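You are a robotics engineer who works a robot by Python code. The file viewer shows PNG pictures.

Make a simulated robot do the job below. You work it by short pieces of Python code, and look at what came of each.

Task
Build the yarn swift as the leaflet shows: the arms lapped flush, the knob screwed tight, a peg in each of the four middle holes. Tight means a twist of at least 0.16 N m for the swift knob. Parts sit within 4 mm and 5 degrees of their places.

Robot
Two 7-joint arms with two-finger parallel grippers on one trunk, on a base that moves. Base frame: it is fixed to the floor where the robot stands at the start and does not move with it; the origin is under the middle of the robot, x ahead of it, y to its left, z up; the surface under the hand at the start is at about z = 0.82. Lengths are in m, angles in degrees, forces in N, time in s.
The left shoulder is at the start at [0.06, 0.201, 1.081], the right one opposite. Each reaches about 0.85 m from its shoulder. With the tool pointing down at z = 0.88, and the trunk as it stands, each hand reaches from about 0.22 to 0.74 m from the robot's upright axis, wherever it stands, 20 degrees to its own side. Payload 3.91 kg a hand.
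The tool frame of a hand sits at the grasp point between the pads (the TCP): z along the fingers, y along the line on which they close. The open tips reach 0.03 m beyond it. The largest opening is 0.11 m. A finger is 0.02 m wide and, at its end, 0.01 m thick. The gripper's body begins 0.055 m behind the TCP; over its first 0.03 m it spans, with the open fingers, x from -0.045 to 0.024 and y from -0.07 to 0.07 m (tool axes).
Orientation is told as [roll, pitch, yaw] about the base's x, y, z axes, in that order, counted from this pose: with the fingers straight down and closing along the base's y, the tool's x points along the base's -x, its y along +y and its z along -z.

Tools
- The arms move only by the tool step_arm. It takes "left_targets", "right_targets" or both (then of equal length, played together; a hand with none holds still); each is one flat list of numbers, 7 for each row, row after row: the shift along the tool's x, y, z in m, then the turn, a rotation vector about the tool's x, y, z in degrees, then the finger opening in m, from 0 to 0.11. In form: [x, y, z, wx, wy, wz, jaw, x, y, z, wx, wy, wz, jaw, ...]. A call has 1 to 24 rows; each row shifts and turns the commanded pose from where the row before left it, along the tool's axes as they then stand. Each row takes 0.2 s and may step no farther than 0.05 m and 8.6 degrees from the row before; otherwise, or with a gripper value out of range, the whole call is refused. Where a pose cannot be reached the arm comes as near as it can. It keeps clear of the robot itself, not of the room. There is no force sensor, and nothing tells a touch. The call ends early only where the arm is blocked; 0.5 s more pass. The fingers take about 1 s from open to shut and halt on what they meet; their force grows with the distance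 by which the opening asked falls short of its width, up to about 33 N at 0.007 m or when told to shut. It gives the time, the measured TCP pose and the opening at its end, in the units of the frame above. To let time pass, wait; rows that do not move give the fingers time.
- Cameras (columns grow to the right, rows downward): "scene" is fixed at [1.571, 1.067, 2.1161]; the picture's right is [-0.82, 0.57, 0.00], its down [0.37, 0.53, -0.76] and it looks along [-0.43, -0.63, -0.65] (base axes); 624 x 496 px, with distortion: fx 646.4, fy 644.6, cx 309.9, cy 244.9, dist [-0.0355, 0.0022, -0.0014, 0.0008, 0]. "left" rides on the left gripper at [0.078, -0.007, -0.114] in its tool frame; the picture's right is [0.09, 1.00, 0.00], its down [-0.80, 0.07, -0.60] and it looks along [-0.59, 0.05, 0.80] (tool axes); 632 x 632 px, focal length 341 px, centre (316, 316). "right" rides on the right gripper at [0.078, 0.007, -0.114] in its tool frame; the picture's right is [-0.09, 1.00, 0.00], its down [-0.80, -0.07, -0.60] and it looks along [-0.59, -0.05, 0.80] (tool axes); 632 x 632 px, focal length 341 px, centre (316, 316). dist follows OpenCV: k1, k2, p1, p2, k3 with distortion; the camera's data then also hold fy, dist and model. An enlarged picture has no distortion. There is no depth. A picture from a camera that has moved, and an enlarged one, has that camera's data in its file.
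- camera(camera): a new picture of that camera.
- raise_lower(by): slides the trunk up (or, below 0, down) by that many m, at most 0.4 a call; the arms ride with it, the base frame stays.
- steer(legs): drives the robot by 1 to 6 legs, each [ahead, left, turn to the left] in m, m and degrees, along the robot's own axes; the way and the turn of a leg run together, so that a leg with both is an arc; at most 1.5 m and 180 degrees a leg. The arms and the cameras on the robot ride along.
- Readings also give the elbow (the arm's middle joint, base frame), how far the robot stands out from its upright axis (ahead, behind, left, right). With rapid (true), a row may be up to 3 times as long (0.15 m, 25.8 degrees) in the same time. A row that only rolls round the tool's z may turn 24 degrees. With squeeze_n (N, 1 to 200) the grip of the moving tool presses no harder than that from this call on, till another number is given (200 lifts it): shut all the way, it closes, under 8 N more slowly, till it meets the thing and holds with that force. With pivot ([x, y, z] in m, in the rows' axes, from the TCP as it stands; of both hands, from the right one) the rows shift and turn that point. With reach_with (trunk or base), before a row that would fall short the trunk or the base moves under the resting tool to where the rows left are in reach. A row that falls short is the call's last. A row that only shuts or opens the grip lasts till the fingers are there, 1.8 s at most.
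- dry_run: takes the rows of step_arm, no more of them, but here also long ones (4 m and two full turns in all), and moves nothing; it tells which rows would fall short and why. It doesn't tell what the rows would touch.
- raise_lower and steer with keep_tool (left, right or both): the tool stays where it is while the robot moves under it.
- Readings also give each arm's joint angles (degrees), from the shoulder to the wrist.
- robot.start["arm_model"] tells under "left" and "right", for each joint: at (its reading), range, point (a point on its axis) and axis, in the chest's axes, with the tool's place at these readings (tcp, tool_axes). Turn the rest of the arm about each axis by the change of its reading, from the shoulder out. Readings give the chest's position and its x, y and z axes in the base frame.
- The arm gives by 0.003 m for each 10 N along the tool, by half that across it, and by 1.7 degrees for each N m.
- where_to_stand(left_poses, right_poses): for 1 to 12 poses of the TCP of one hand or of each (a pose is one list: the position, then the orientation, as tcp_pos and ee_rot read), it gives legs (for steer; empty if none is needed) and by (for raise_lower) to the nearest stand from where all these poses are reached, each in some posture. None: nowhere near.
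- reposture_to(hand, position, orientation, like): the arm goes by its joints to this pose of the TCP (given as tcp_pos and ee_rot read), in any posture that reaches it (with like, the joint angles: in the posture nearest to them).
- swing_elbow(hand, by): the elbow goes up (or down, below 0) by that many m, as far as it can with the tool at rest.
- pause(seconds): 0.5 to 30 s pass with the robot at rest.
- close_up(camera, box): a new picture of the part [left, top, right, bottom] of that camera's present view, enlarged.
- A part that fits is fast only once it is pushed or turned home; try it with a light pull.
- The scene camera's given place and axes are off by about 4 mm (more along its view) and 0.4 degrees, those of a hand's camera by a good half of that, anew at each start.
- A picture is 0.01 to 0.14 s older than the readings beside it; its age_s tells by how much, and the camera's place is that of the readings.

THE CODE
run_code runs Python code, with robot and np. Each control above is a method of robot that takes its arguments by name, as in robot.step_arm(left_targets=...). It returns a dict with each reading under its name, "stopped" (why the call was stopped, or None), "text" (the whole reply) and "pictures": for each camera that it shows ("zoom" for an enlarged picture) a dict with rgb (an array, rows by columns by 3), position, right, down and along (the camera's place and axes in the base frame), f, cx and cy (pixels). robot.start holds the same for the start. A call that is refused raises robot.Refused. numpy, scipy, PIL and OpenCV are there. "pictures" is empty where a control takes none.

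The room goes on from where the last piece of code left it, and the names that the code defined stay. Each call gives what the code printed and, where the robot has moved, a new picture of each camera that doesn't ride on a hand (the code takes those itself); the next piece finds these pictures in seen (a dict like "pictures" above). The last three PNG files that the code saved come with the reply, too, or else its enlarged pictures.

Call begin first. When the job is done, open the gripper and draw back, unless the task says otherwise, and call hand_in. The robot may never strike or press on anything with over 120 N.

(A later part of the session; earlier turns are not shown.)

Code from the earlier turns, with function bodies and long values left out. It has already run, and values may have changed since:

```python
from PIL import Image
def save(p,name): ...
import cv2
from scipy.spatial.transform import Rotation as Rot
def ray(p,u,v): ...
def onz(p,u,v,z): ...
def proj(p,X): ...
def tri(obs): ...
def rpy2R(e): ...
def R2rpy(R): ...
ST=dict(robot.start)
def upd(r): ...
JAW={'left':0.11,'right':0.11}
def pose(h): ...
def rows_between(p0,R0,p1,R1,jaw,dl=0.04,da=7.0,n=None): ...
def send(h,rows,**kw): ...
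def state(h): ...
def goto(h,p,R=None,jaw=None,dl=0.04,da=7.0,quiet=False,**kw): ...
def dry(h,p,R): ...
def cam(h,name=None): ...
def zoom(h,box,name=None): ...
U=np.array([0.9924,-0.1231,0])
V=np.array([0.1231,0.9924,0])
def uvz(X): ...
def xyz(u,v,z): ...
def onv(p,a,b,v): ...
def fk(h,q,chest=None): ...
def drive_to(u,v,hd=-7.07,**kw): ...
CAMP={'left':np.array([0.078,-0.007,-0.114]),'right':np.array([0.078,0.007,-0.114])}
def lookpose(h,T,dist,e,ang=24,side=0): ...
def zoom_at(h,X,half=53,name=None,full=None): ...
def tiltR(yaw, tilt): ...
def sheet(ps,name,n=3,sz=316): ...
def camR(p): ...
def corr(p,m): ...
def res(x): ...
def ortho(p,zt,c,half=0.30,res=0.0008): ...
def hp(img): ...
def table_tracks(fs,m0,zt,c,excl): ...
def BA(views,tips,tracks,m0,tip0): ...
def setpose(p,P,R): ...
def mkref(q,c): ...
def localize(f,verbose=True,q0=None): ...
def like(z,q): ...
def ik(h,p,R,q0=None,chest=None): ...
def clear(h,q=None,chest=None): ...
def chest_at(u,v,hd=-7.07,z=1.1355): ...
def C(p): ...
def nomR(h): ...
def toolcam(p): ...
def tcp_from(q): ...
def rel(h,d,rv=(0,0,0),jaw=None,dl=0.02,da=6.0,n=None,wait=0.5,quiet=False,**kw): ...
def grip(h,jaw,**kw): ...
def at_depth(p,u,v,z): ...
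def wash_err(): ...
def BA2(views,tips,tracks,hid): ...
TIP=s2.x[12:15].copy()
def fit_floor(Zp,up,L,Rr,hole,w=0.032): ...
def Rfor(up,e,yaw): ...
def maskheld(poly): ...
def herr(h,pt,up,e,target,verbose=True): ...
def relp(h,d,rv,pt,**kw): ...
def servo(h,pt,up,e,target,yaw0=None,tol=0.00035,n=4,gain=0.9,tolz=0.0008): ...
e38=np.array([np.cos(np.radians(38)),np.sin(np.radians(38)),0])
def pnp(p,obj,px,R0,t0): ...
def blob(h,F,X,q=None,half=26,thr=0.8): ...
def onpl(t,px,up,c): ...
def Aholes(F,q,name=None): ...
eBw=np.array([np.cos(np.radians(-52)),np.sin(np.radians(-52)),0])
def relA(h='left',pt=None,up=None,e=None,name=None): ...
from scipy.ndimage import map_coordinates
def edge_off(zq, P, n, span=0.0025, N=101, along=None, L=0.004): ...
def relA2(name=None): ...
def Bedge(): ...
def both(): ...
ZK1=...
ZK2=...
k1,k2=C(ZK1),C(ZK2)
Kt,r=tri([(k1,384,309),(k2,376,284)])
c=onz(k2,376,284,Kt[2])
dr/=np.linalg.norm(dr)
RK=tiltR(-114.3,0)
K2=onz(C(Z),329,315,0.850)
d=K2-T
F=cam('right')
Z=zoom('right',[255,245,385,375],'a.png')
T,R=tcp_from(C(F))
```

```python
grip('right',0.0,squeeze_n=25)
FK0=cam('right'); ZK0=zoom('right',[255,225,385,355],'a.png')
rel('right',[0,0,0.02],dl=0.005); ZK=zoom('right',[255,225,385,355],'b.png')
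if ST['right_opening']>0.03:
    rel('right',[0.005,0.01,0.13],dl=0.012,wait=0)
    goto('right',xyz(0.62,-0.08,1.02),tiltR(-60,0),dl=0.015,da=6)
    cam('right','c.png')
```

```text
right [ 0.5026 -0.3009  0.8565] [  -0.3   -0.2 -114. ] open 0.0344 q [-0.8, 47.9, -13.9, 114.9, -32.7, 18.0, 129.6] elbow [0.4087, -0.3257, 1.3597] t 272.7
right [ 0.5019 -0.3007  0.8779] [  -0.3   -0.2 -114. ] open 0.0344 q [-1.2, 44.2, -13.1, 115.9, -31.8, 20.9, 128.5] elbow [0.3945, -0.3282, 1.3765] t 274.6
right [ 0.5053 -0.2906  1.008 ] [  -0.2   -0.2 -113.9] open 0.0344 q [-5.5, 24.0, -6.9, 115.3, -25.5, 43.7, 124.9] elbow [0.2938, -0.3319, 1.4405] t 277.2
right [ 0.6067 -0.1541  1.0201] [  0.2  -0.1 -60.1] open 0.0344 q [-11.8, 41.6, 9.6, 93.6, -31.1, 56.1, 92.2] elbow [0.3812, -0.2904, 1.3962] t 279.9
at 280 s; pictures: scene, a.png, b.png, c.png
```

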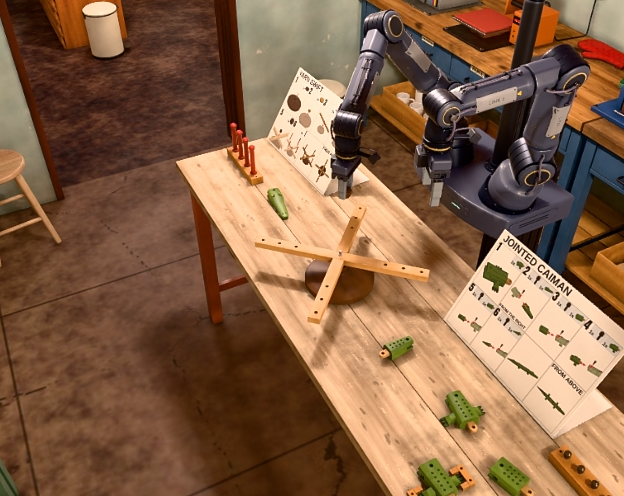

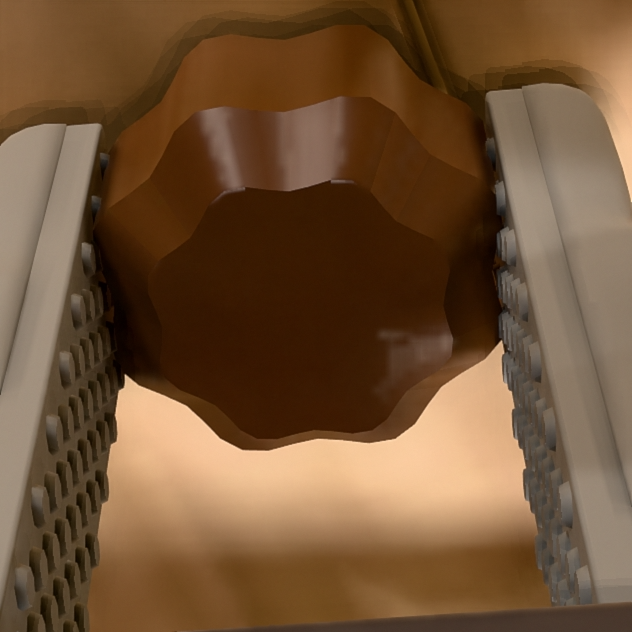

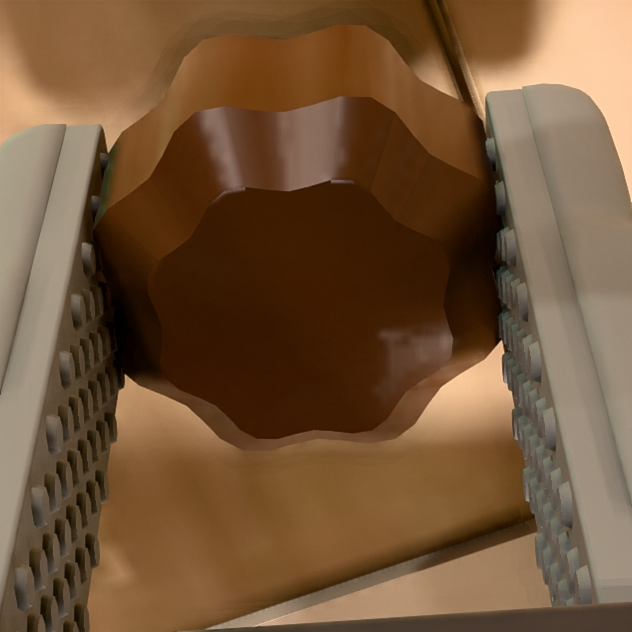

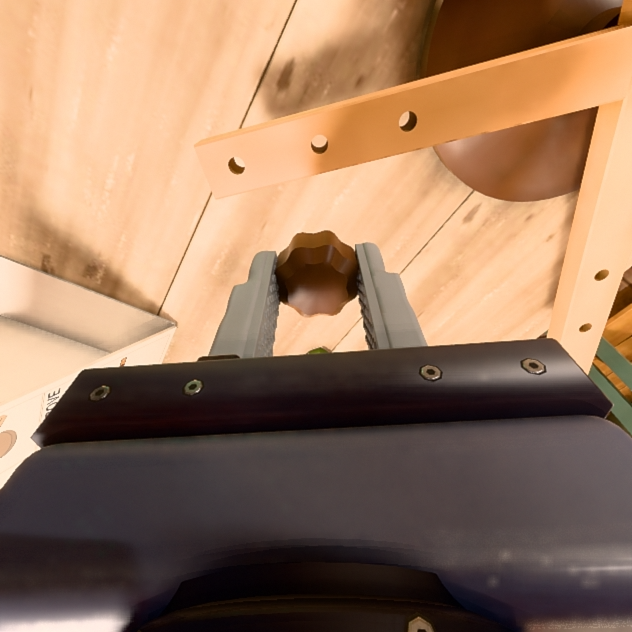

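```python
T,R=tcp_from(C(ZK0)); upK=R.T@np.array([0,0,1.]); eK=np.array([-1.,0,0]); print(T,upK)
kTop=onpl(toolcam(ZK0),(305,320),upK,-0.0072); kB=kTop-0.030*upK; print(kTop,kB)
def spin(h,deg,dz=0.0,step=20.0,pivot=None,**kw):
    n=int(np.ceil(abs(deg)/step)); rows=[[0,0,dz/n,0,0,deg/n,JAW[h]]]*n
    if pivot is not None: kw['pivot']=[float(x) for x in pivot]
    return send(h,rows,**kw)
goto('right',[TIP[0]-0.01,TIP[1]-0.01,1.02],tiltR(30,0),dl=0.015,da=7)
spin('right',-165,step=15); state('right')
RK2=Rfor(upK,eK,195)
goto('right',TIP+[0,0,0.02]-RK2@kB,RK2,dl=0.01); upd(robot.pause(seconds=0.5))
err,tilt,yaw,F,q=herr('right',kB,upK,eK,TIP); save(F,'a.png')
p,R=lookpose('left',TIP,0.31,tiltR(-97,-48),30,0); qq,e=ik('left',p,R); print(p,uvz(p),uvz(p+R@CAMP['left']),qq.round(0),e,clear('left',qq))
print(dry('left',p+[0,0,0.1],R))
```

```text
[ 0.5015 -0.3009  0.8577] [-0.0025 -0.0047 -1.    ]
[0.0008 0.0004 0.0072] [0.0009 0.0005 0.0372]
right [ 0.7244 -0.0179  1.0194] [ 0.4 -0.1 30. ] open 0.0344 q [-18.2, 70.7, 26.6, 48.4, -43.0, 79.1, 7.3] elbow [0.4784, -0.2048, 1.2828] t 283.0
right [ 0.7234 -0.018   1.0212] [  -0.2   -0.4 -165.1] open 0.0344 q [-12.0, 75.0, 45.9, 48.4, -60.8, 85.9, -152.5] elbow [0.4904, -0.2296, 1.2508] t 286.2
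right [ 0.732  -0.0059  0.9938] [  -0.1    0.1 -164.7] open 0.0344 q [-13.4, 78.8, 44.7, 44.8, -61.7, 83.8, -153.8] elbow [0.4957, -0.2108, 1.2329] t 287.4
loc n 67 d mm [0.9342 0.9803 0.7662] deg [ 0.0132 -0.0766 -0.0669] rms 0.106
err mm [-0.06 -0.23 20.79] tilt fix [ 0.11  0.26 -0.  ] yaw -164.75
[0.7602 0.1578 0.9834] [0.735  0.2502 0.9834] [0.7279 0.3871 1.0017] [  29.   60.   19.   57.   11.   74. -111.] 0.0050780241339915 [0.143 0.181 0.333]
every row is in reach
at 288 s; pictures: scene, a.png
```

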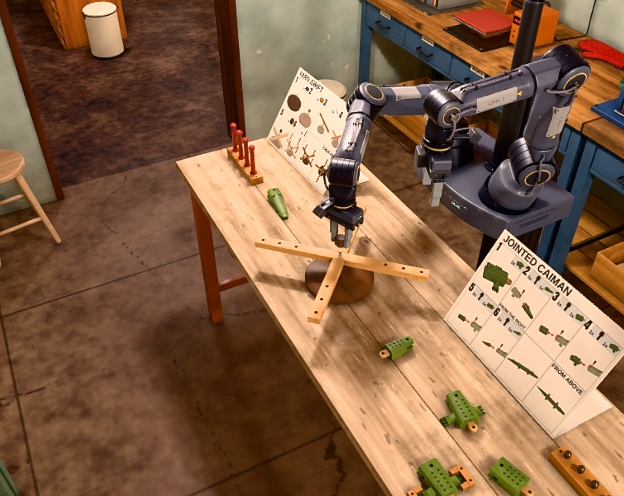

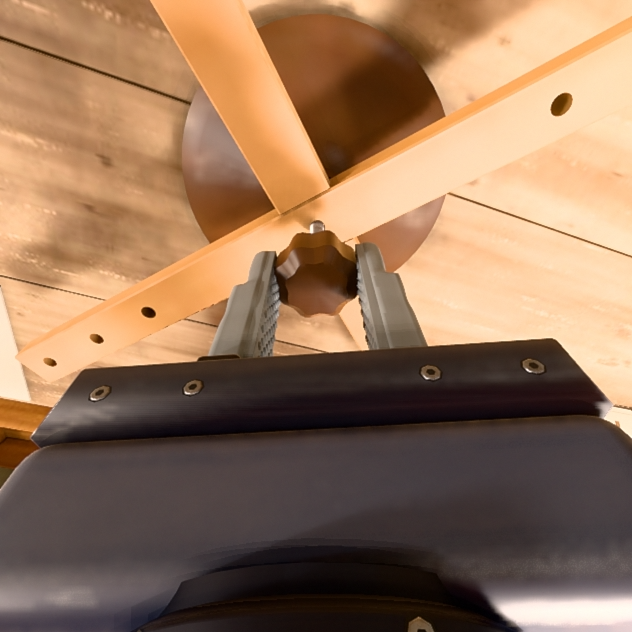

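```python
goto('left',p+[0,0.02,0.1],R,jaw=0.07,dl=0.03); goto('left',p,R,dl=0.02); upd(robot.pause(seconds=0.5)); print(clear('left'))
FL=cam('left','a.png'); ZL=zoom_at('left',TIP+[0,0,0.015],half=45,name='b.png',full=FL)
```

```text
left [0.7613 0.1777 1.0812] [  0.2 -47.6 -96.9] open 0.0697 q [19.1, 49.7, 1.5, 53.6, 25.0, 85.7, -111.7] elbow [0.4823, 0.3002, 1.3218] t 291.3
left [0.7629 0.1573 0.9835] [ -0.3 -48.1 -96.6] open 0.0697 q [20.9, 58.2, 2.6, 56.4, 24.9, 76.4, -117.4] elbow [0.5091, 0.3008, 1.277] t 292.8
[0.155 0.201 0.336]
at 293 s; pictures: scene, a.png, b.png
```

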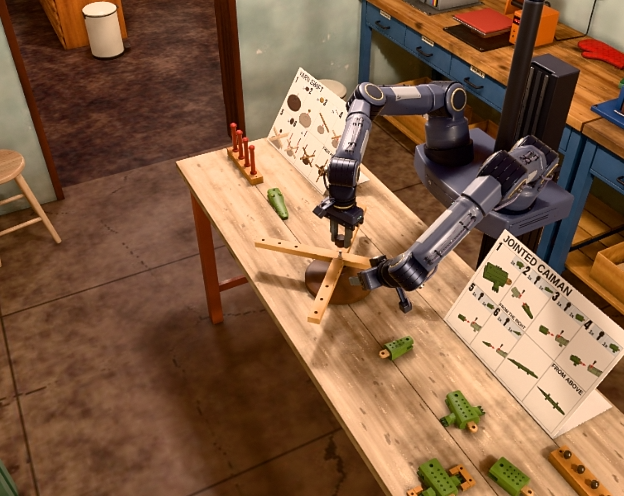

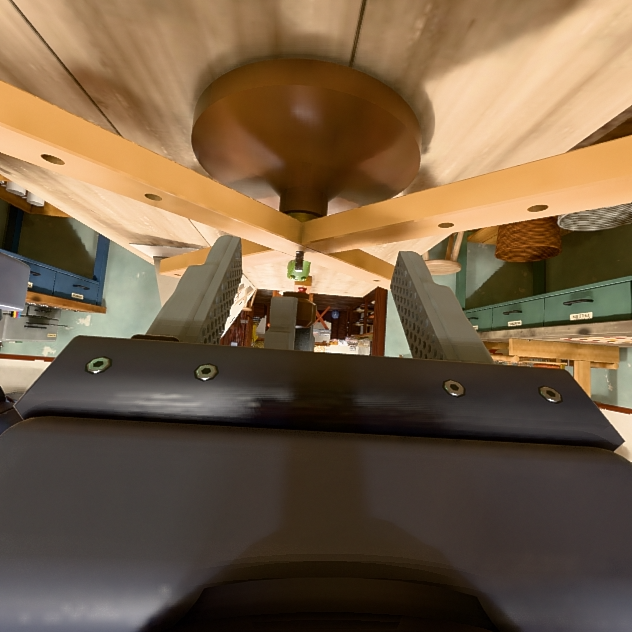

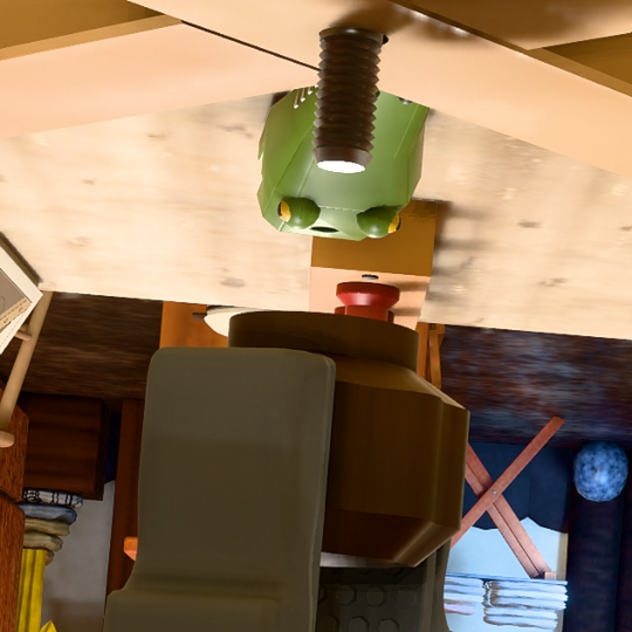

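```python
def onu(zq,px,v):
    o,d=ray(zq,*px); return uvz(o+d*(v-o@V)/(d@V))
zq=C(ZL); v0=TIP@V; a=onu(zq,(341,165),v0); b=onu(zq,(323.5,325),v0); print((b-a)*1000, (onu(zq,(351,35),v0)-a)*1000)
relp('right',0.0003*U+[0,0.0002,-0.017],tilt*0.7,kB,dl=0.004)
err,tilt,yaw,F,q=herr('right',kB,upK,eK,TIP); print(uvz(err)*1000)
Z=zoom('right',[260,195,380,315],'a.png'); print(proj(like(Z,q),TIP-[0,0,0.016]))
ZL=zoom('left',[270,240,330,300],'b.png')
```

```text
[-0.6508  0.     20.729 ] [ -0.0029   0.     -16.9993]
loc n 61 d mm [ 0.841  -0.3824  1.1597] deg [ 0.0326  0.0083 -0.0463] rms 0.107
err mm [0.49 1.34 3.17] tilt fix [ 0.1   0.28 -0.  ] yaw -164.74
[0.3168 1.3944 3.1663]
[314.3298 252.4544]
at 295 s; pictures: scene, a.png, b.png
```

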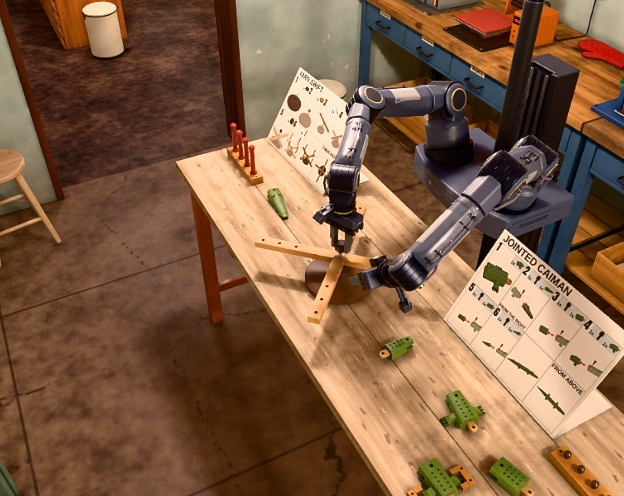

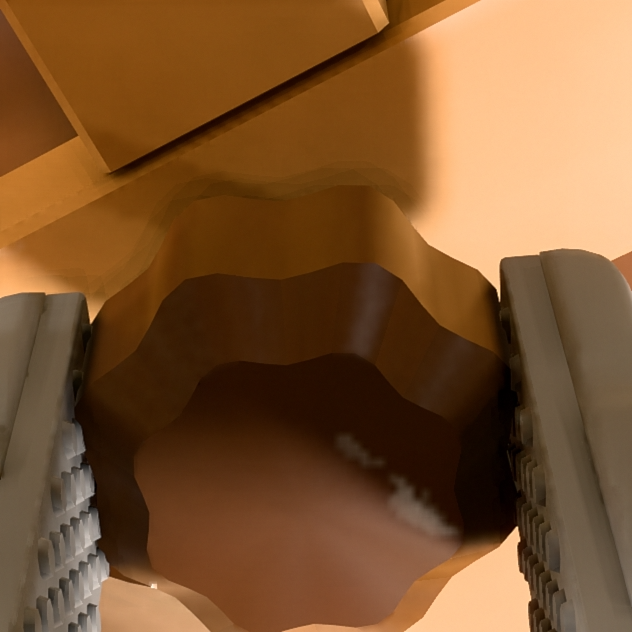

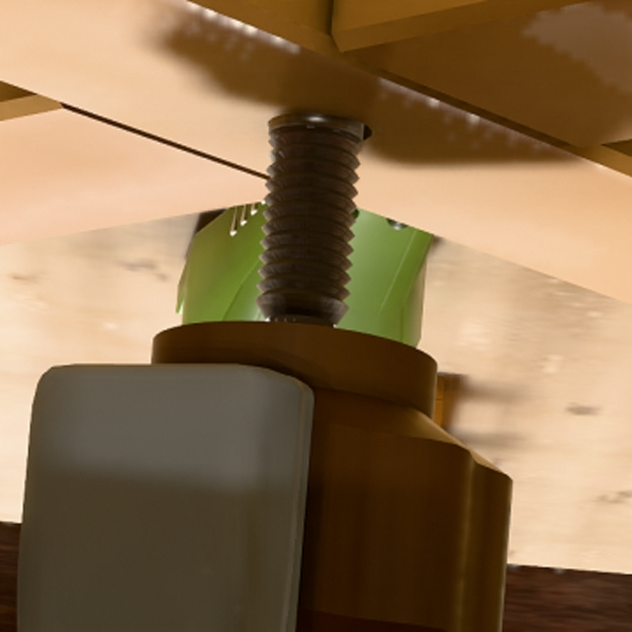

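```python
tgK=TIP+0.0005*U
for zz in (0.002,0.0008):
    err,tilt,yaw,F,q=herr('right',kB,upK,eK,tgK+[0,0,zz],verbose=False)
    relp('right',-err,[0,0,0],kB,dl=0.002)
err,tilt,yaw,F,q=herr('right',kB,upK,eK,tgK)
ZL=zoom('left',[270,240,330,300],'b.png')
```

```text
err mm [-0.06  1.4   1.14] tilt fix [ 0.09  0.29 -0.  ] yaw -164.75
err mm [-0.32 -0.22  1.07] tilt fix [ 0.05  0.34 -0.  ] yaw -164.76
loc n 62 d mm [ 0.1521  0.5916 -0.4254] deg [-0.0319 -0.0826 -0.0198] rms 0.116
err mm [-0.1  -0.14  0.72] tilt fix [ 0.07  0.31 -0.  ] yaw -164.75
at 297 s; pictures: scene, b.png
```

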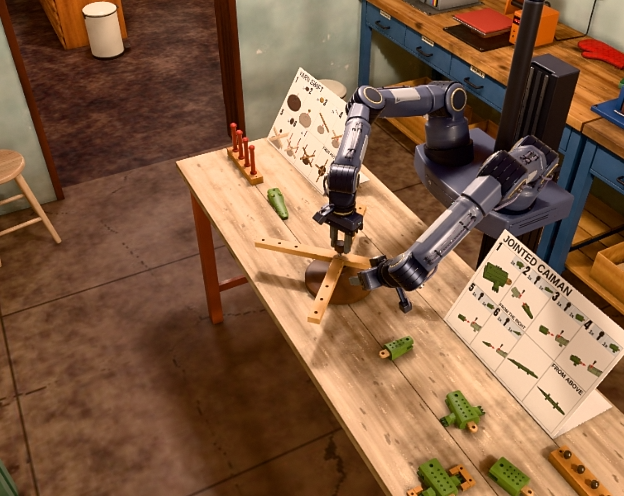

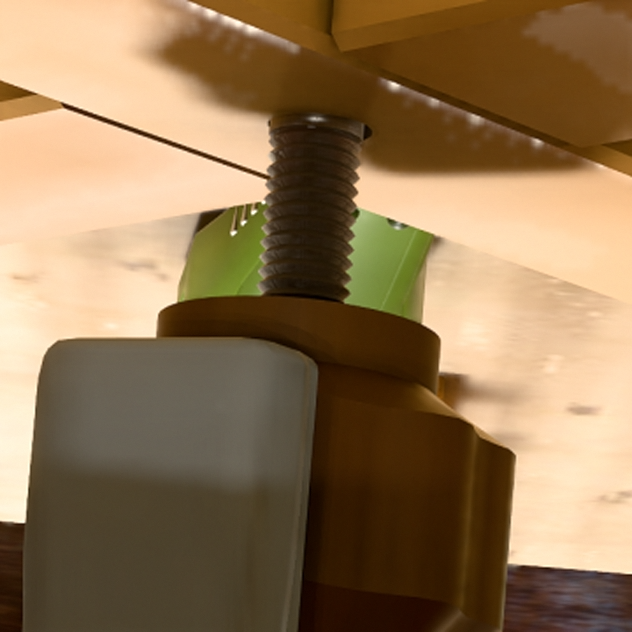

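```python
def knobz(z0=None,show=None):
    z=zoom('left',[270,225,330,285]); zq=like(z,C(FL)); img=np.asarray(z['rgb']).astype(np.float32); out=[]
    zs=np.arange(0.916,0.942,0.00005); pr=0
    for az in (-40,-35,-30,30,35,40):
        P=AX+0.012*(V*np.cos(np.radians(az))+U*np.sin(np.radians(az)))
        px=np.array([proj(zq,[P[0],P[1],t]) for t in zs])-0.5
        v=np.log(np.stack([map_coordinates(img[...,c],[px[:,1],px[:,0]],order=1,mode='nearest') for c in range(3)],1)+8)
        from scipy.ndimage import gaussian_filter1d
        pr=pr+np.minimum(np.linalg.norm(gaussian_filter1d(v,2,axis=0,order=1),axis=1),0.08)
    if z0 is not None: pr=pr*(np.abs(zs-z0)<0.003)
    zk=zs[np.argmax(pr)]
    im=np.asarray(z['rgb']).astype(np.uint8).copy()
    for az in range(-80,81,20):
        P=AX+0.012*(V*np.cos(np.radians(az))+U*np.sin(np.radians(az))); cv2.circle(im,tuple(int(t) for t in proj(zq,[P[0],P[1],zk])),3,(0,255,255),-1)
    return zk-Z0,im
AX=xyz(a[0],a[1],0); Z0=a[2]-TIP[2]; print(Z0)
ims=[]; zk,im=knobz(0.938+Z0); ims.append(im); print(zk)
for i in range(3):
    rel('right',[0,0,-0.002],dl=0.001); zn,im=knobz(zk+Z0-0.001); ims.append(im); print('knob bottom',round(zn,4))
    moved=zk-zn; zk=zn
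    if moved<0.0006: break
sheet(ims,'a.png',n=len(ims),sz=400)
```

```text
-0.002152390324393405
0.9380023903243913
right [ 0.733  -0.007   0.9718] [  -0.1    0.2 -164.7] open 0.0344 q [-12.5, 80.2, 43.8, 46.0, -62.1, 81.4, -153.3] elbow [0.4989, -0.2144, 1.2247] t 298.5
knob bottom 0.936
right [ 0.7326 -0.0078  0.97  ] [  -0.1    0.2 -164.7] open 0.0344 q [-12.1, 80.6, 45.2, 45.9, -63.5, 81.9, -153.1] elbow [0.5014, -0.2153, 1.2184] t 300.0
knob bottom 0.9339
right [ 0.7336 -0.0056  0.9678] [   0.     0.2 -164.8] open 0.0344 q [-12.2, 80.9, 45.1, 45.5, -63.5, 81.9, -153.2] elbow [0.4993, -0.2125, 1.2206] t 301.5
knob bottom 0.9316
at 302 s; pictures: scene, a.png
```

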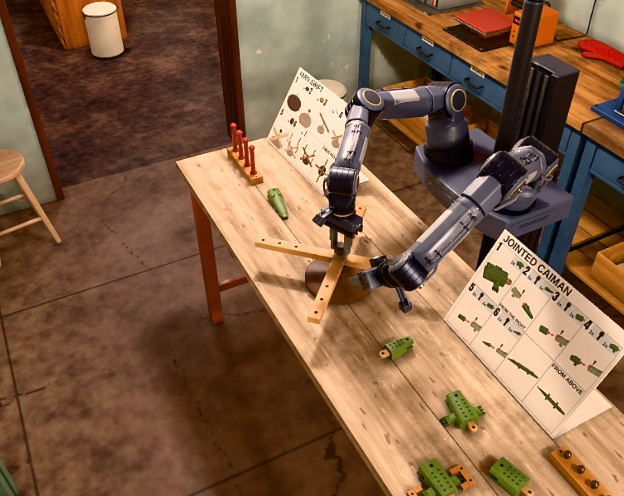

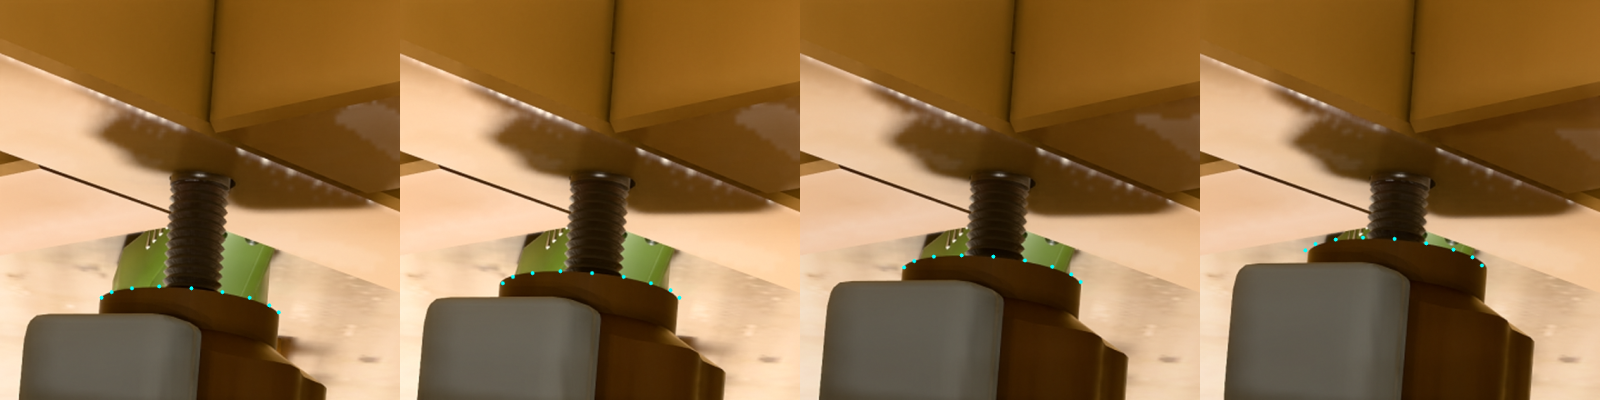

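```python
ims=[]
for i in range(4):
    rel('right',[0,0,-0.0015],dl=0.001); zn,im=knobz(zk+Z0-0.001); ims.append(im); print('knob bottom',round(zn,4))
    moved=zk-zn; zk=zn
    if moved<0.0006: break
sheet(ims,'a.png',n=len(ims),sz=400)
```

```text
right [ 0.7337 -0.0065  0.9676] [  -0.1    0.1 -164.9] open 0.0344 q [-12.1, 80.9, 45.1, 45.8, -63.5, 81.7, -153.1] elbow [0.4986, -0.2129, 1.2176] t 302.6
knob bottom 0.9308
right [ 0.7327 -0.006   0.965 ] [   0.1    0.2 -164.7] open 0.0344 q [-12.1, 81.0, 45.0, 45.8, -63.5, 81.5, -153.1] elbow [0.4985, -0.2149, 1.2141] t 303.9
knob bottom 0.9287
right [ 0.7332 -0.0078  0.9647] [   0.     0.2 -164.7] open 0.0344 q [-12.0, 81.1, 45.0, 45.8, -63.5, 81.4, -153.2] elbow [0.4999, -0.2176, 1.2184] t 305.1
knob bottom 0.928
right [ 0.733  -0.0075  0.9624] [   0.     0.2 -164.7] open 0.0344 q [-11.9, 81.2, 44.9, 45.8, -63.5, 81.3, -153.1] elbow [0.4999, -0.2176, 1.2184] t 306.4
knob bottom 0.9266
at 306 s; pictures: scene, a.png
```

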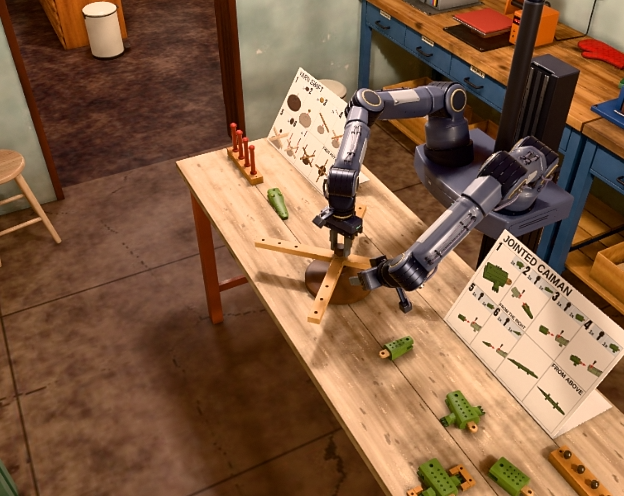

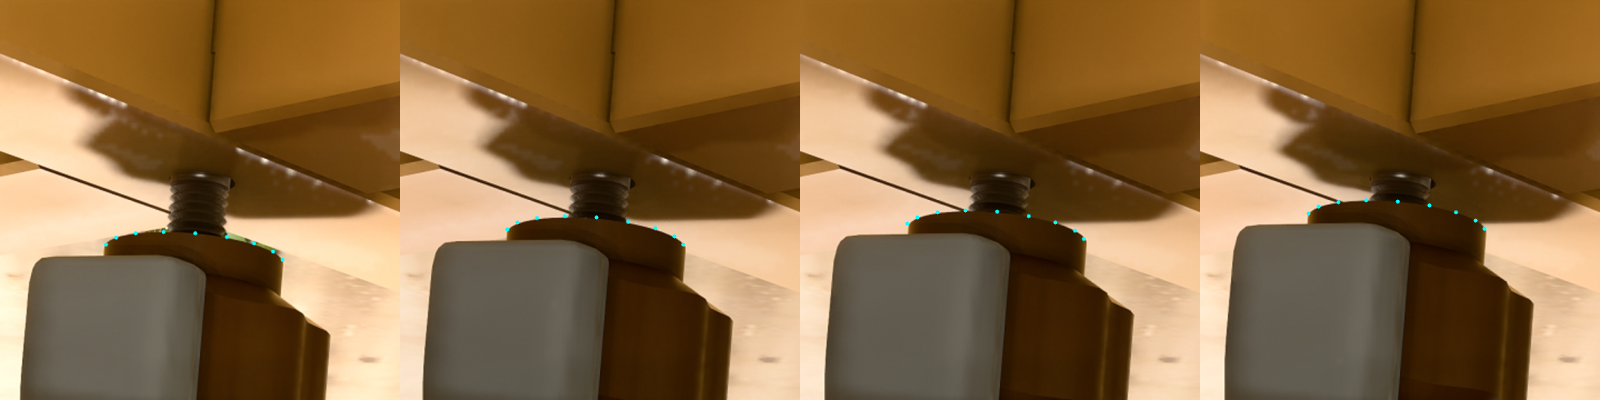

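```python
ims=[]
for i in range(3):
    rel('right',[0,0,-0.0013],dl=0.001); zn,im=knobz(zk+Z0-0.001); ims.append(im); print('knob bottom',round(zn,4))
    moved=zk-zn; zk=zn
    if moved<0.0004: break
sheet(ims,'a.png',n=len(ims),sz=400)
```

```text
right [ 0.733  -0.0075  0.9624] [  -0.1    0.1 -164.7] open 0.0344 q [-11.9, 81.1, 44.9, 46.0, -63.5, 81.2, -153.0] elbow [0.4999, -0.2176, 1.2184] t 307.6
knob bottom 0.9267
at 308 s; pictures: scene, a.png
```

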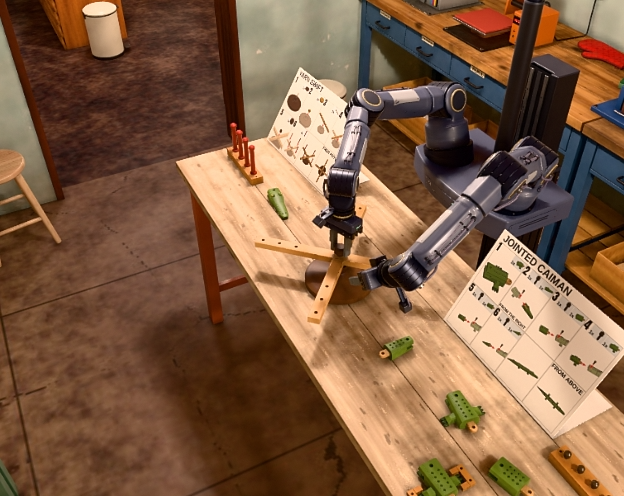

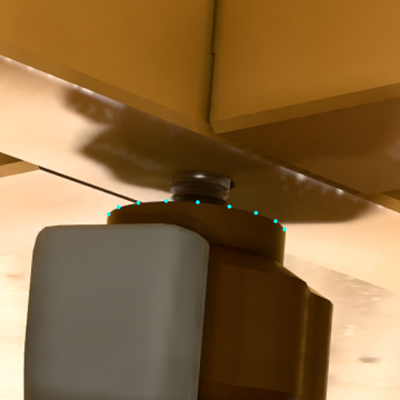

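```python
PV=[0.0004,0.0003,0.037]; turned=0; ims=[]
for i in range(2):
    spin('right',90,dz=0.0004,step=15,pivot=PV); turned+=90; upd(robot.pause(seconds=0.5)); state('right')
    zk,im=knobz(zk+Z0-0.0005); ims.append(im); print(turned,'knob bottom',round(zk,4))
sheet(ims,'a.png',n=len(ims),sz=474); cam('right','b.png')
```

```text
right [ 0.7334 -0.007   0.962 ] [  0.    0.  105.1] open 0.0344 q [-14.4, 79.9, 36.6, 45.3, -55.7, 78.1, -64.8] elbow [0.4973, -0.2023, 1.2325] t 309.7
90 knob bottom 0.926
right [ 0.7339 -0.0051  0.9632] [ 0.2 -0.3 15.2] open 0.0344 q [-17.5, 77.5, 26.7, 45.6, -45.7, 74.9, 22.4] elbow [0.4938, -0.1911, 1.2476] t 311.7
180 knob bottom 0.9258
at 312 s; pictures: scene, a.png, b.png
```

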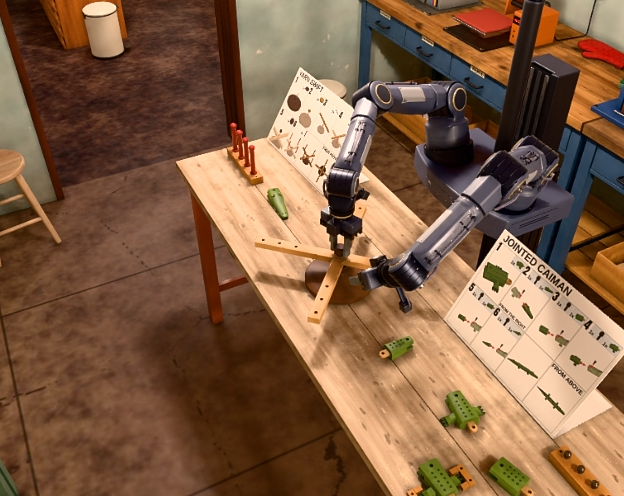

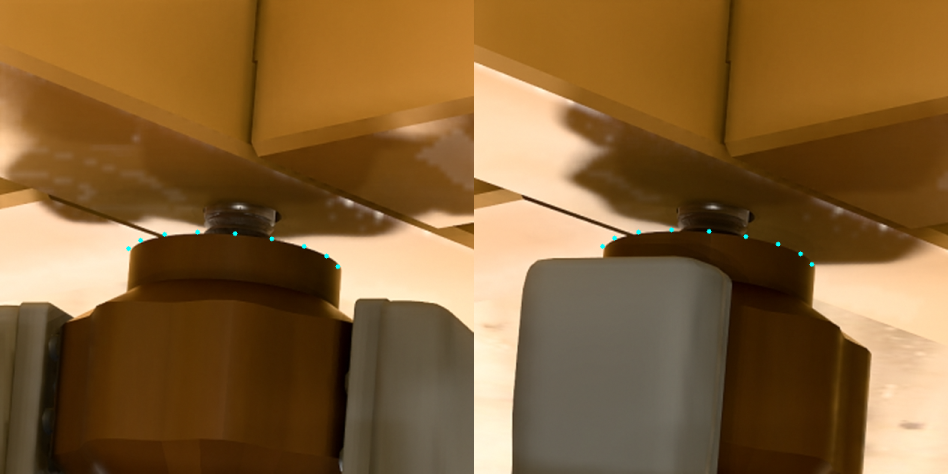

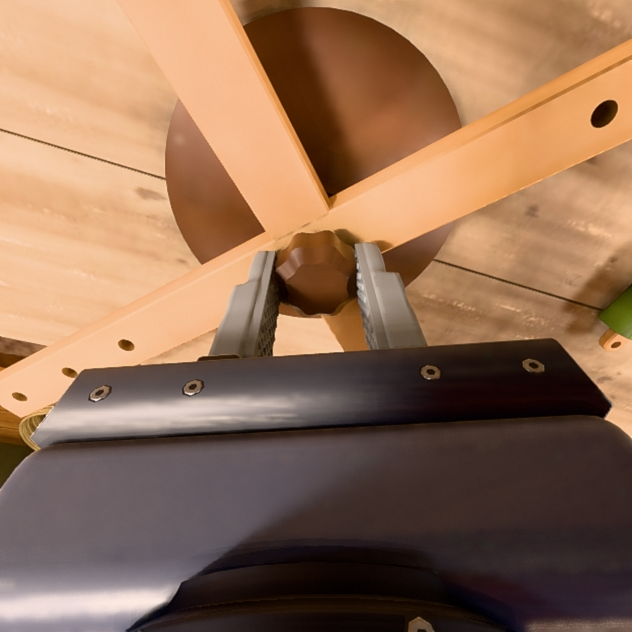

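```python
spin('right',135,dz=0.0005,step=15,pivot=PV); turned+=135; upd(robot.pause(seconds=0.5)); state('right')
zk,im=knobz(zk+Z0-0.0005); print(turned,'knob bottom',round(zk,4)); ims=[im]
err,tilt,yaw,F,q=herr('right',kB,upK,eK,TIP); Za=zoom('right',[255,225,385,355])
grip('right',0.055)
zk,im=knobz(zk+Z0); print('released',round(zk,4)); ims.append(im)
err,tilt,yaw,F,q=herr('right',kB,upK,eK,TIP); Zb=zoom('right',[255,225,385,355])
sheet(ims+[Za,Zb],'a.png',n=2,sz=474)
```

```text
right [ 0.7334 -0.0071  0.9619] [   0.1    0.2 -119.7] open 0.0344 q [-24.3, 75.4, 7.9, 45.7, -27.1, 70.5, 151.2] elbow [0.4782, -0.1613, 1.2726] t 314.4
315 knob bottom 0.9253
loc n 16 d mm [ 0.6598  0.4018 -0.0076] deg [-0.0688  0.0052  0.0215] rms 0.097
err mm [  0.61  -0.01 -12.03] tilt fix [-0.13  0.43  0.  ] yaw -119.79
right [ 0.7335 -0.0065  0.9586] [   0.     0.1 -119.7] open 0.0544 q [-24.3, 75.7, 7.9, 45.5, -27.1, 70.5, 151.2] elbow [0.481, -0.161, 1.2668] t 315.8
released 0.9253
loc n 16 d mm [ 0.2083 -0.3963  0.5449] deg [ 0.0468  0.0167 -0.0055] rms 0.084
err mm [  1.55  -0.07 -13.83] tilt fix [-0.14  0.36  0.  ] yaw -119.81
at 316 s; pictures: scene, a.png
```

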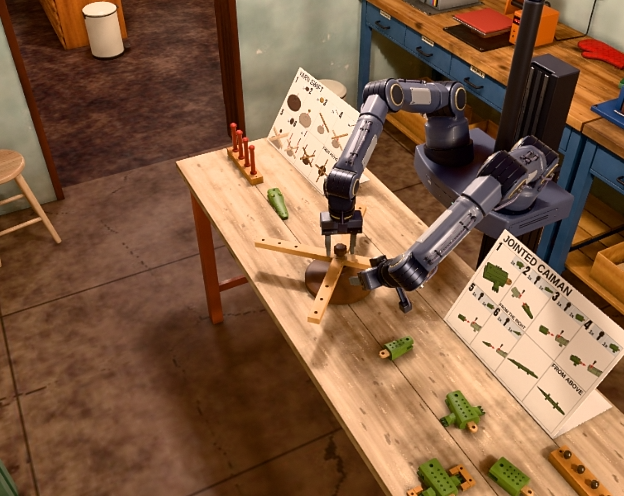

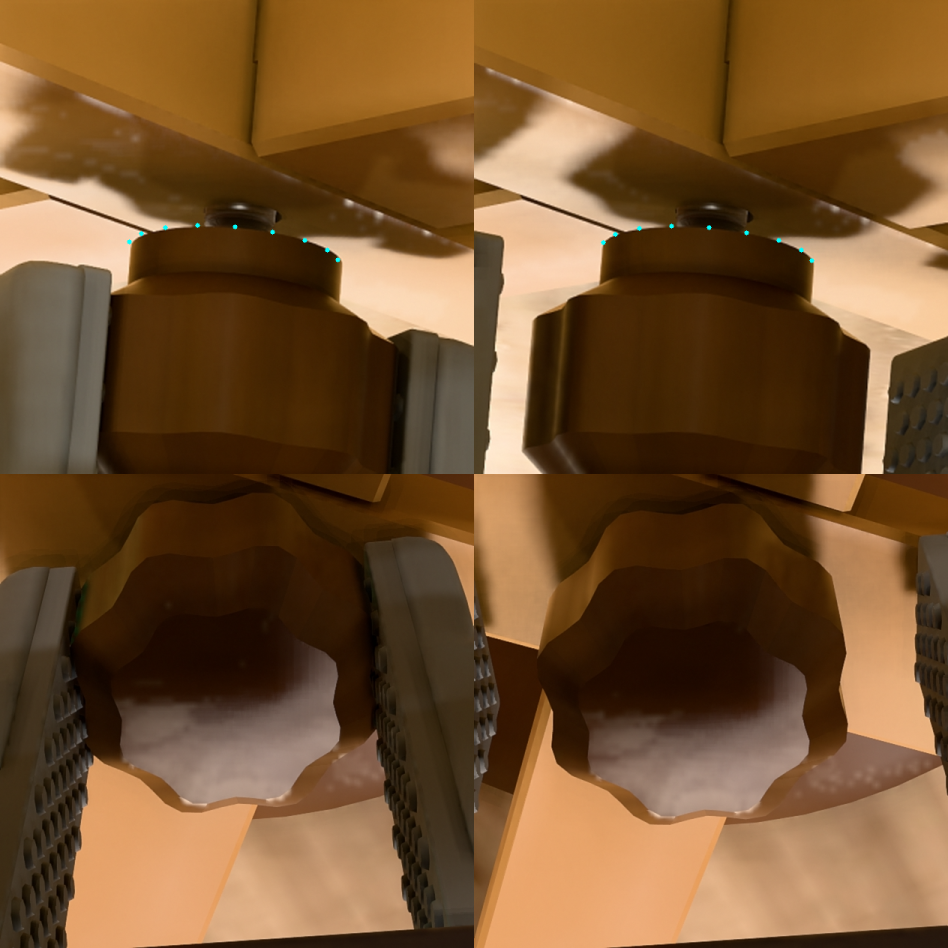

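```python
def stroke(deg=315,dz=0.0012,back=315,sq=25):
    global zk,turned
    spin('right',-back,step=20,pivot=PV); upd(robot.pause(seconds=0.5))
    tg=np.array([TIP[0],TIP[1],zk])+0.0004*U
    err,tilt,yaw,F,q=herr('right',kB,upK,eK,tg,verbose=False)
    if np.linalg.norm(err)>0.0006:
        relp('right',-err*0.9,tilt*0.5*(np.linalg.norm(tilt)>0.4),kB,dl=0.002); herr('right',kB,upK,eK,tg,verbose=False)
    grip('right',0.0,squeeze_n=sq)
    if deg:
        spin('right',deg,dz=dz,step=15,pivot=PV); turned+=deg; upd(robot.pause(seconds=0.5)); state('right')
        zk,im=knobz(zk+Z0-0.001); print(turned,'knob bottom',round(zk,4)); return im
ims=[]
for i in range(2):
    ims.append(stroke()); grip('right',0.055)
sheet(ims,'a.png',n=2,sz=474); cam('left','b.png')
```

```text
err mm [-0.15 -0.98 -3.1 ] tilt fix [-0.21 -0.03  0.  ] yaw -164.72
err mm [0.27 0.46 0.6 ] tilt fix [-0.12  0.04  0.  ] yaw -164.77
right [ 0.7324 -0.0063  0.9634] [  -0.3   -0.2 -164.8] open 0.035 q [-12.1, 81.4, 44.7, 45.3, -63.2, 81.4, -153.4] elbow [0.5008, -0.215, 1.2158] t 322.8
right [ 0.7329 -0.0062  0.9617] [   0.     0.3 -120.1] open 0.035 q [-24.7, 75.5, 6.9, 45.7, -26.0, 70.2, 151.1] elbow [0.4778, -0.1602, 1.2733] t 327.9
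630 knob bottom 0.9242
right [ 0.7331 -0.0065  0.96  ] [   0.     0.2 -120.1] open 0.0545 q [-24.7, 75.5, 6.9, 45.9, -26.0, 70.1, 151.3] elbow [0.4781, -0.1586, 1.27] t 329.4
err mm [ 0.43  0.34 -0.67] tilt fix [ 0.02 -0.08  0.  ] yaw -164.97
err mm [-0.35  0.08  0.61] tilt fix [ 0.01 -0.    0.  ] yaw -165.03
right [ 0.7326 -0.0072  0.9611] [  -0.4   -0.1 -165. ] open 0.0346 q [-12.1, 81.2, 44.3, 45.7, -62.8, 80.9, -153.2] elbow [0.5001, -0.216, 1.2159] t 336.2
right [ 0.7334 -0.0073  0.9587] [   0.     0.1 -119.8] open 0.0346 q [-24.0, 75.7, 8.4, 45.9, -27.7, 70.2, 151.6] elbow [0.482, -0.1645, 1.2693] t 341.4
945 knob bottom 0.9232
right [ 0.7332 -0.006   0.9586] [   0.     0.  -119.8] open 0.0547 q [-24.1, 75.7, 8.4, 46.1, -27.7, 70.1, 151.7] elbow [0.4773, -0.1609, 1.2716] t 342.8
at 343 s; pictures: scene, a.png, b.png
```

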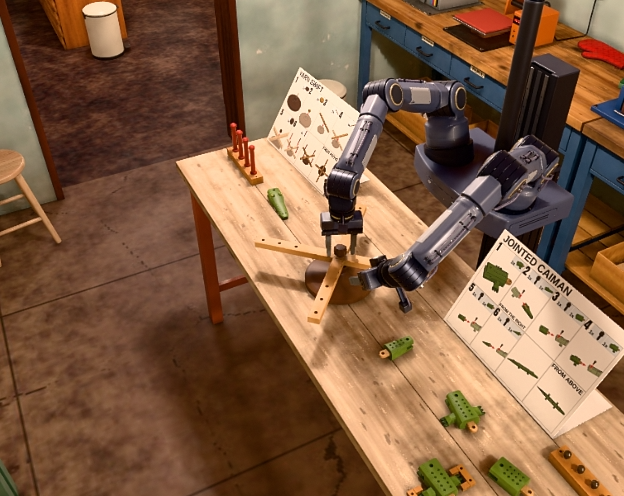

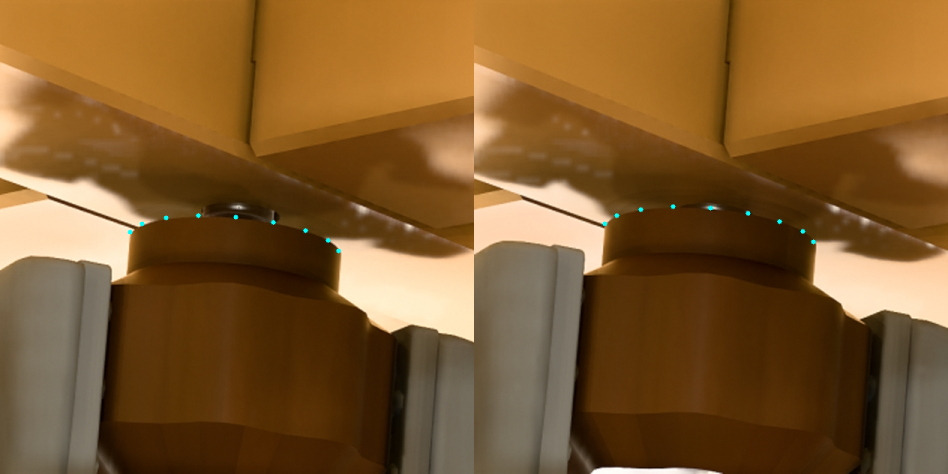

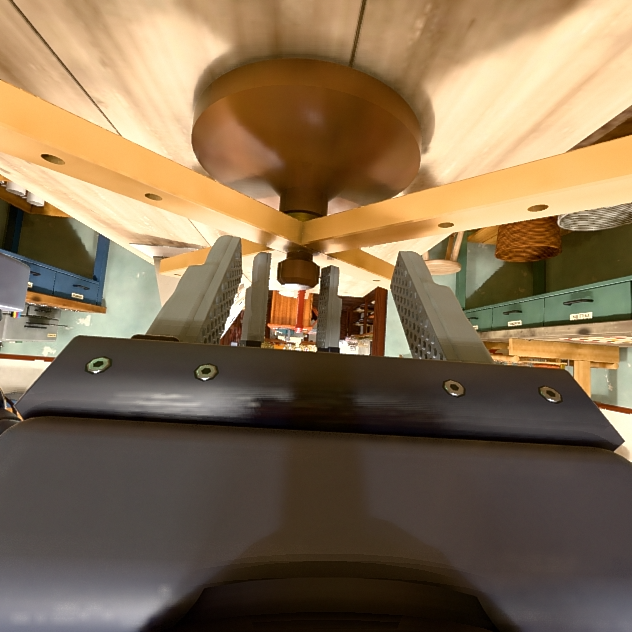

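```python
def crossyaw():
    F=cam('left'); q=like(F,C(FL)); o=[]
    for dv in (e38,-eBw):
        X=np.array([TIP[0],TIP[1],0.9205+Z0])+0.13*Rot.from_euler('z',CY[0],degrees=True).apply(dv); p_,im,_=blob('left',F,X,q,half=26,thr=0.8)
        d=p_-AX; o.append((np.degrees(np.arctan2(d[1],d[0])-np.arctan2(dv[1],dv[0]))+180)%360-180)
    return np.mean(o)
CY=[0.0]; cy0=crossyaw(); print(cy0)
def camyaw(): 
    T,R=tcp_from(C(cam('right'))); return R2rpy(R)[2]
def slow(total,step=30,lim=1.0):
    global turned,zk
    y0=camyaw(); done=0
    while done<total-1e-6:
        s_=min(step,total-done); spin('right',s_,dz=s_/360*0.00125,step=5,pivot=PV); done+=s_; turned+=s_; upd(robot.pause(seconds=0.5))
        lag=((camyaw()-(y0-done))+180)%360-180; c=crossyaw()-cy0; zk,im=knobz(zk+Z0)
        print(turned,'lag %.2f cross %.2f knob %.4f open %.4f'%(lag,c,zk,ST['right_opening']))
        if abs(c-CY[0])>lim or abs(lag)>0.8 or ST['right_opening']>0.0358: CY[0]=c; return im,True
    return im,False
stroke(deg=0); im,hit=slow(315,step=30); Image.fromarray(im).save('a.png')
```

```text
-0.4775904551040213
err mm [-0.11  0.43 -0.83] tilt fix [-0.41  0.07  0.  ] yaw -164.86
err mm [ 0.03  0.34 -0.38] tilt fix [ 0.1  -0.03  0.  ] yaw -164.89
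right [ 0.7341 -0.0062  0.9593] [   0.    -0.2 -165. ] open 0.0345 q [-11.7, 82.3, 45.6, 45.4, -64.5, 81.3, -152.9] elbow [0.5023, -0.2157, 1.2133] t 349.6
975 lag 0.15 cross -0.01 knob 0.9231 open 0.0345
1005 lag 0.05 cross 0.03 knob 0.9231 open 0.0345
1035 lag 0.27 cross 0.04 knob 0.9231 open 0.0345
1065 lag 0.14 cross -0.01 knob 0.9229 open 0.0345
1095 lag 0.23 cross -0.00 knob 0.9228 open 0.0345
1125 lag 0.29 cross -0.03 knob 0.9227 open 0.0345
1155 lag 0.13 cross -0.00 knob 0.9252 open 0.0345
1185 lag 0.20 cross -0.03 knob 0.9225 open 0.0345
1215 lag -0.00 cross -0.01 knob 0.9225 open 0.0345
1245 lag -0.02 cross -0.00 knob 0.9224 open 0.0345
1260 lag -0.04 cross 0.01 knob 0.9223 open 0.0345
at 371 s; pictures: scene, a.png
```

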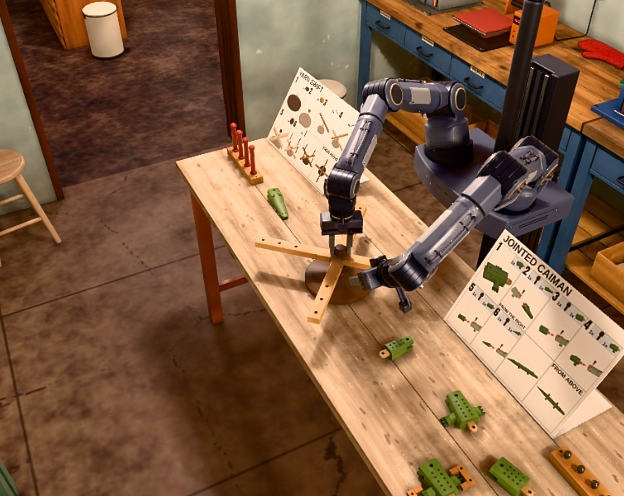

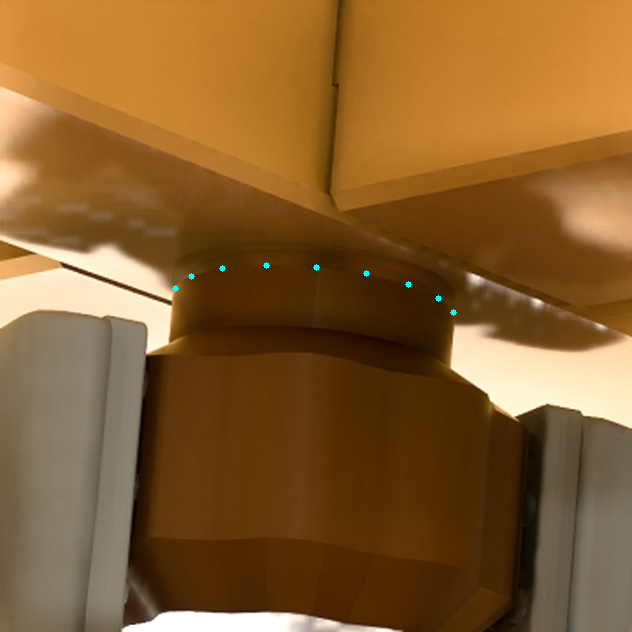

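```python
grip('right',0.055); zk=0.9222
stroke(deg=0); im,hit=slow(315,step=15); Image.fromarray(im).save('a.png')
```

```text
right [ 0.7326 -0.0081  0.9592] [   0.1    0.1 -120. ] open 0.0545 q [-24.1, 75.4, 8.3, 46.1, -27.6, 70.3, 151.7] elbow [0.4804, -0.1632, 1.2703] t 372.6
err mm [-0.07 -0.29  1.17] tilt fix [ 0.03  0.34 -0.  ] yaw -164.83
err mm [ 0.76 -0.33  0.09] tilt fix [-0.03  0.32  0.  ] yaw -164.84
right [ 0.7322 -0.0066  0.9575] [   0.     0.  -164.8] open 0.0344 q [-11.5, 82.2, 46.1, 45.7, -65.2, 81.3, -152.7] elbow [0.5023, -0.2166, 1.211] t 379.5
1275 lag 0.35 cross 0.01 knob 0.9242 open 0.0344
1290 lag -0.04 cross 0.01 knob 0.9239 open 0.0344
1305 lag 0.19 cross 0.03 knob 0.9219 open 0.0344
1320 lag 0.17 cross 0.02 knob 0.9220 open 0.0344
1335 lag 0.01 cross 0.00 knob 0.9219 open 0.0344
1350 lag 0.27 cross 0.02 knob 0.9218 open 0.0344
1365 lag 0.07 cross 0.01 knob 0.9218 open 0.0344
1380 lag -0.11 cross -0.02 knob 0.9196 open 0.0344
1395 lag 0.34 cross 0.02 knob 0.9216 open 0.0344
1410 lag -0.03 cross -0.03 knob 0.9215 open 0.0344
1425 lag 0.33 cross -0.03 knob 0.9215 open 0.0344
1440 lag 0.42 cross -0.07 knob 0.9215 open 0.0344
1455 lag 0.91 cross -0.07 knob 0.9236 open 0.0367
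at 398 s; pictures: scene, a.png
```

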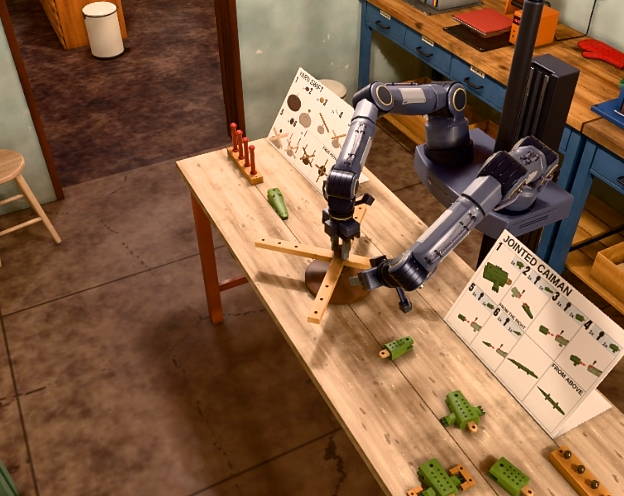

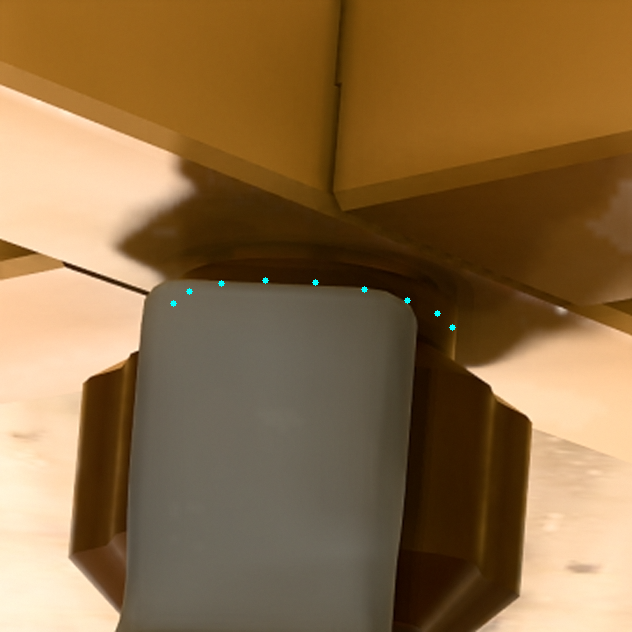

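```python
def yawloc():
    F=cam('right'); q=localize(F); return R2rpy(tcp_from(q)[1]),F,q
y1,F1,q1=yawloc(); Za=zoom('right',[255,225,385,355]); print(y1,ST['right_ee_rot'],ST['right_joint angles'])
grip('right',0.055)
y2,F2,q2=yawloc(); Zb=zoom('right',[255,225,385,355]); print(y2,'spring back',y1[2]-y2[2],'-> N m',(y1[2]-y2[2])/1.7)
zk,im=knobz(0.9215+Z0); print(zk,crossyaw()-cy0)
sheet([Za,Zb,im],'a.png',n=3,sz=474)
```

```text
loc n 40 d mm [ 0.0648  1.0447 -0.0318] deg [ 0.0422 -0.0031  0.02  ] rms 0.1
[0.0843 0.1922 1.0472] [0.1, 0.2, 1.1] [-18.0, 77.8, 25.3, 45.0, -44.4, 74.8, 36.0]
right [ 0.7342 -0.0081  0.9571] [0.  0.3 0.1] open 0.0548 q [-18.1, 77.9, 25.1, 44.8, -44.3, 74.9, 36.8] elbow [0.4907, -0.1891, 1.246] t 399.5
loc n 39 d mm [0.3741 0.7571 1.5002] deg [ 0.0313 -0.0204  0.0091] rms 0.116
[0.0542 0.2851 0.0372] spring back 1.0099710662365666 -> N m 0.5941006271979804
0.9209523903243931 -0.06300700926524883
at 400 s; pictures: scene, a.png
```

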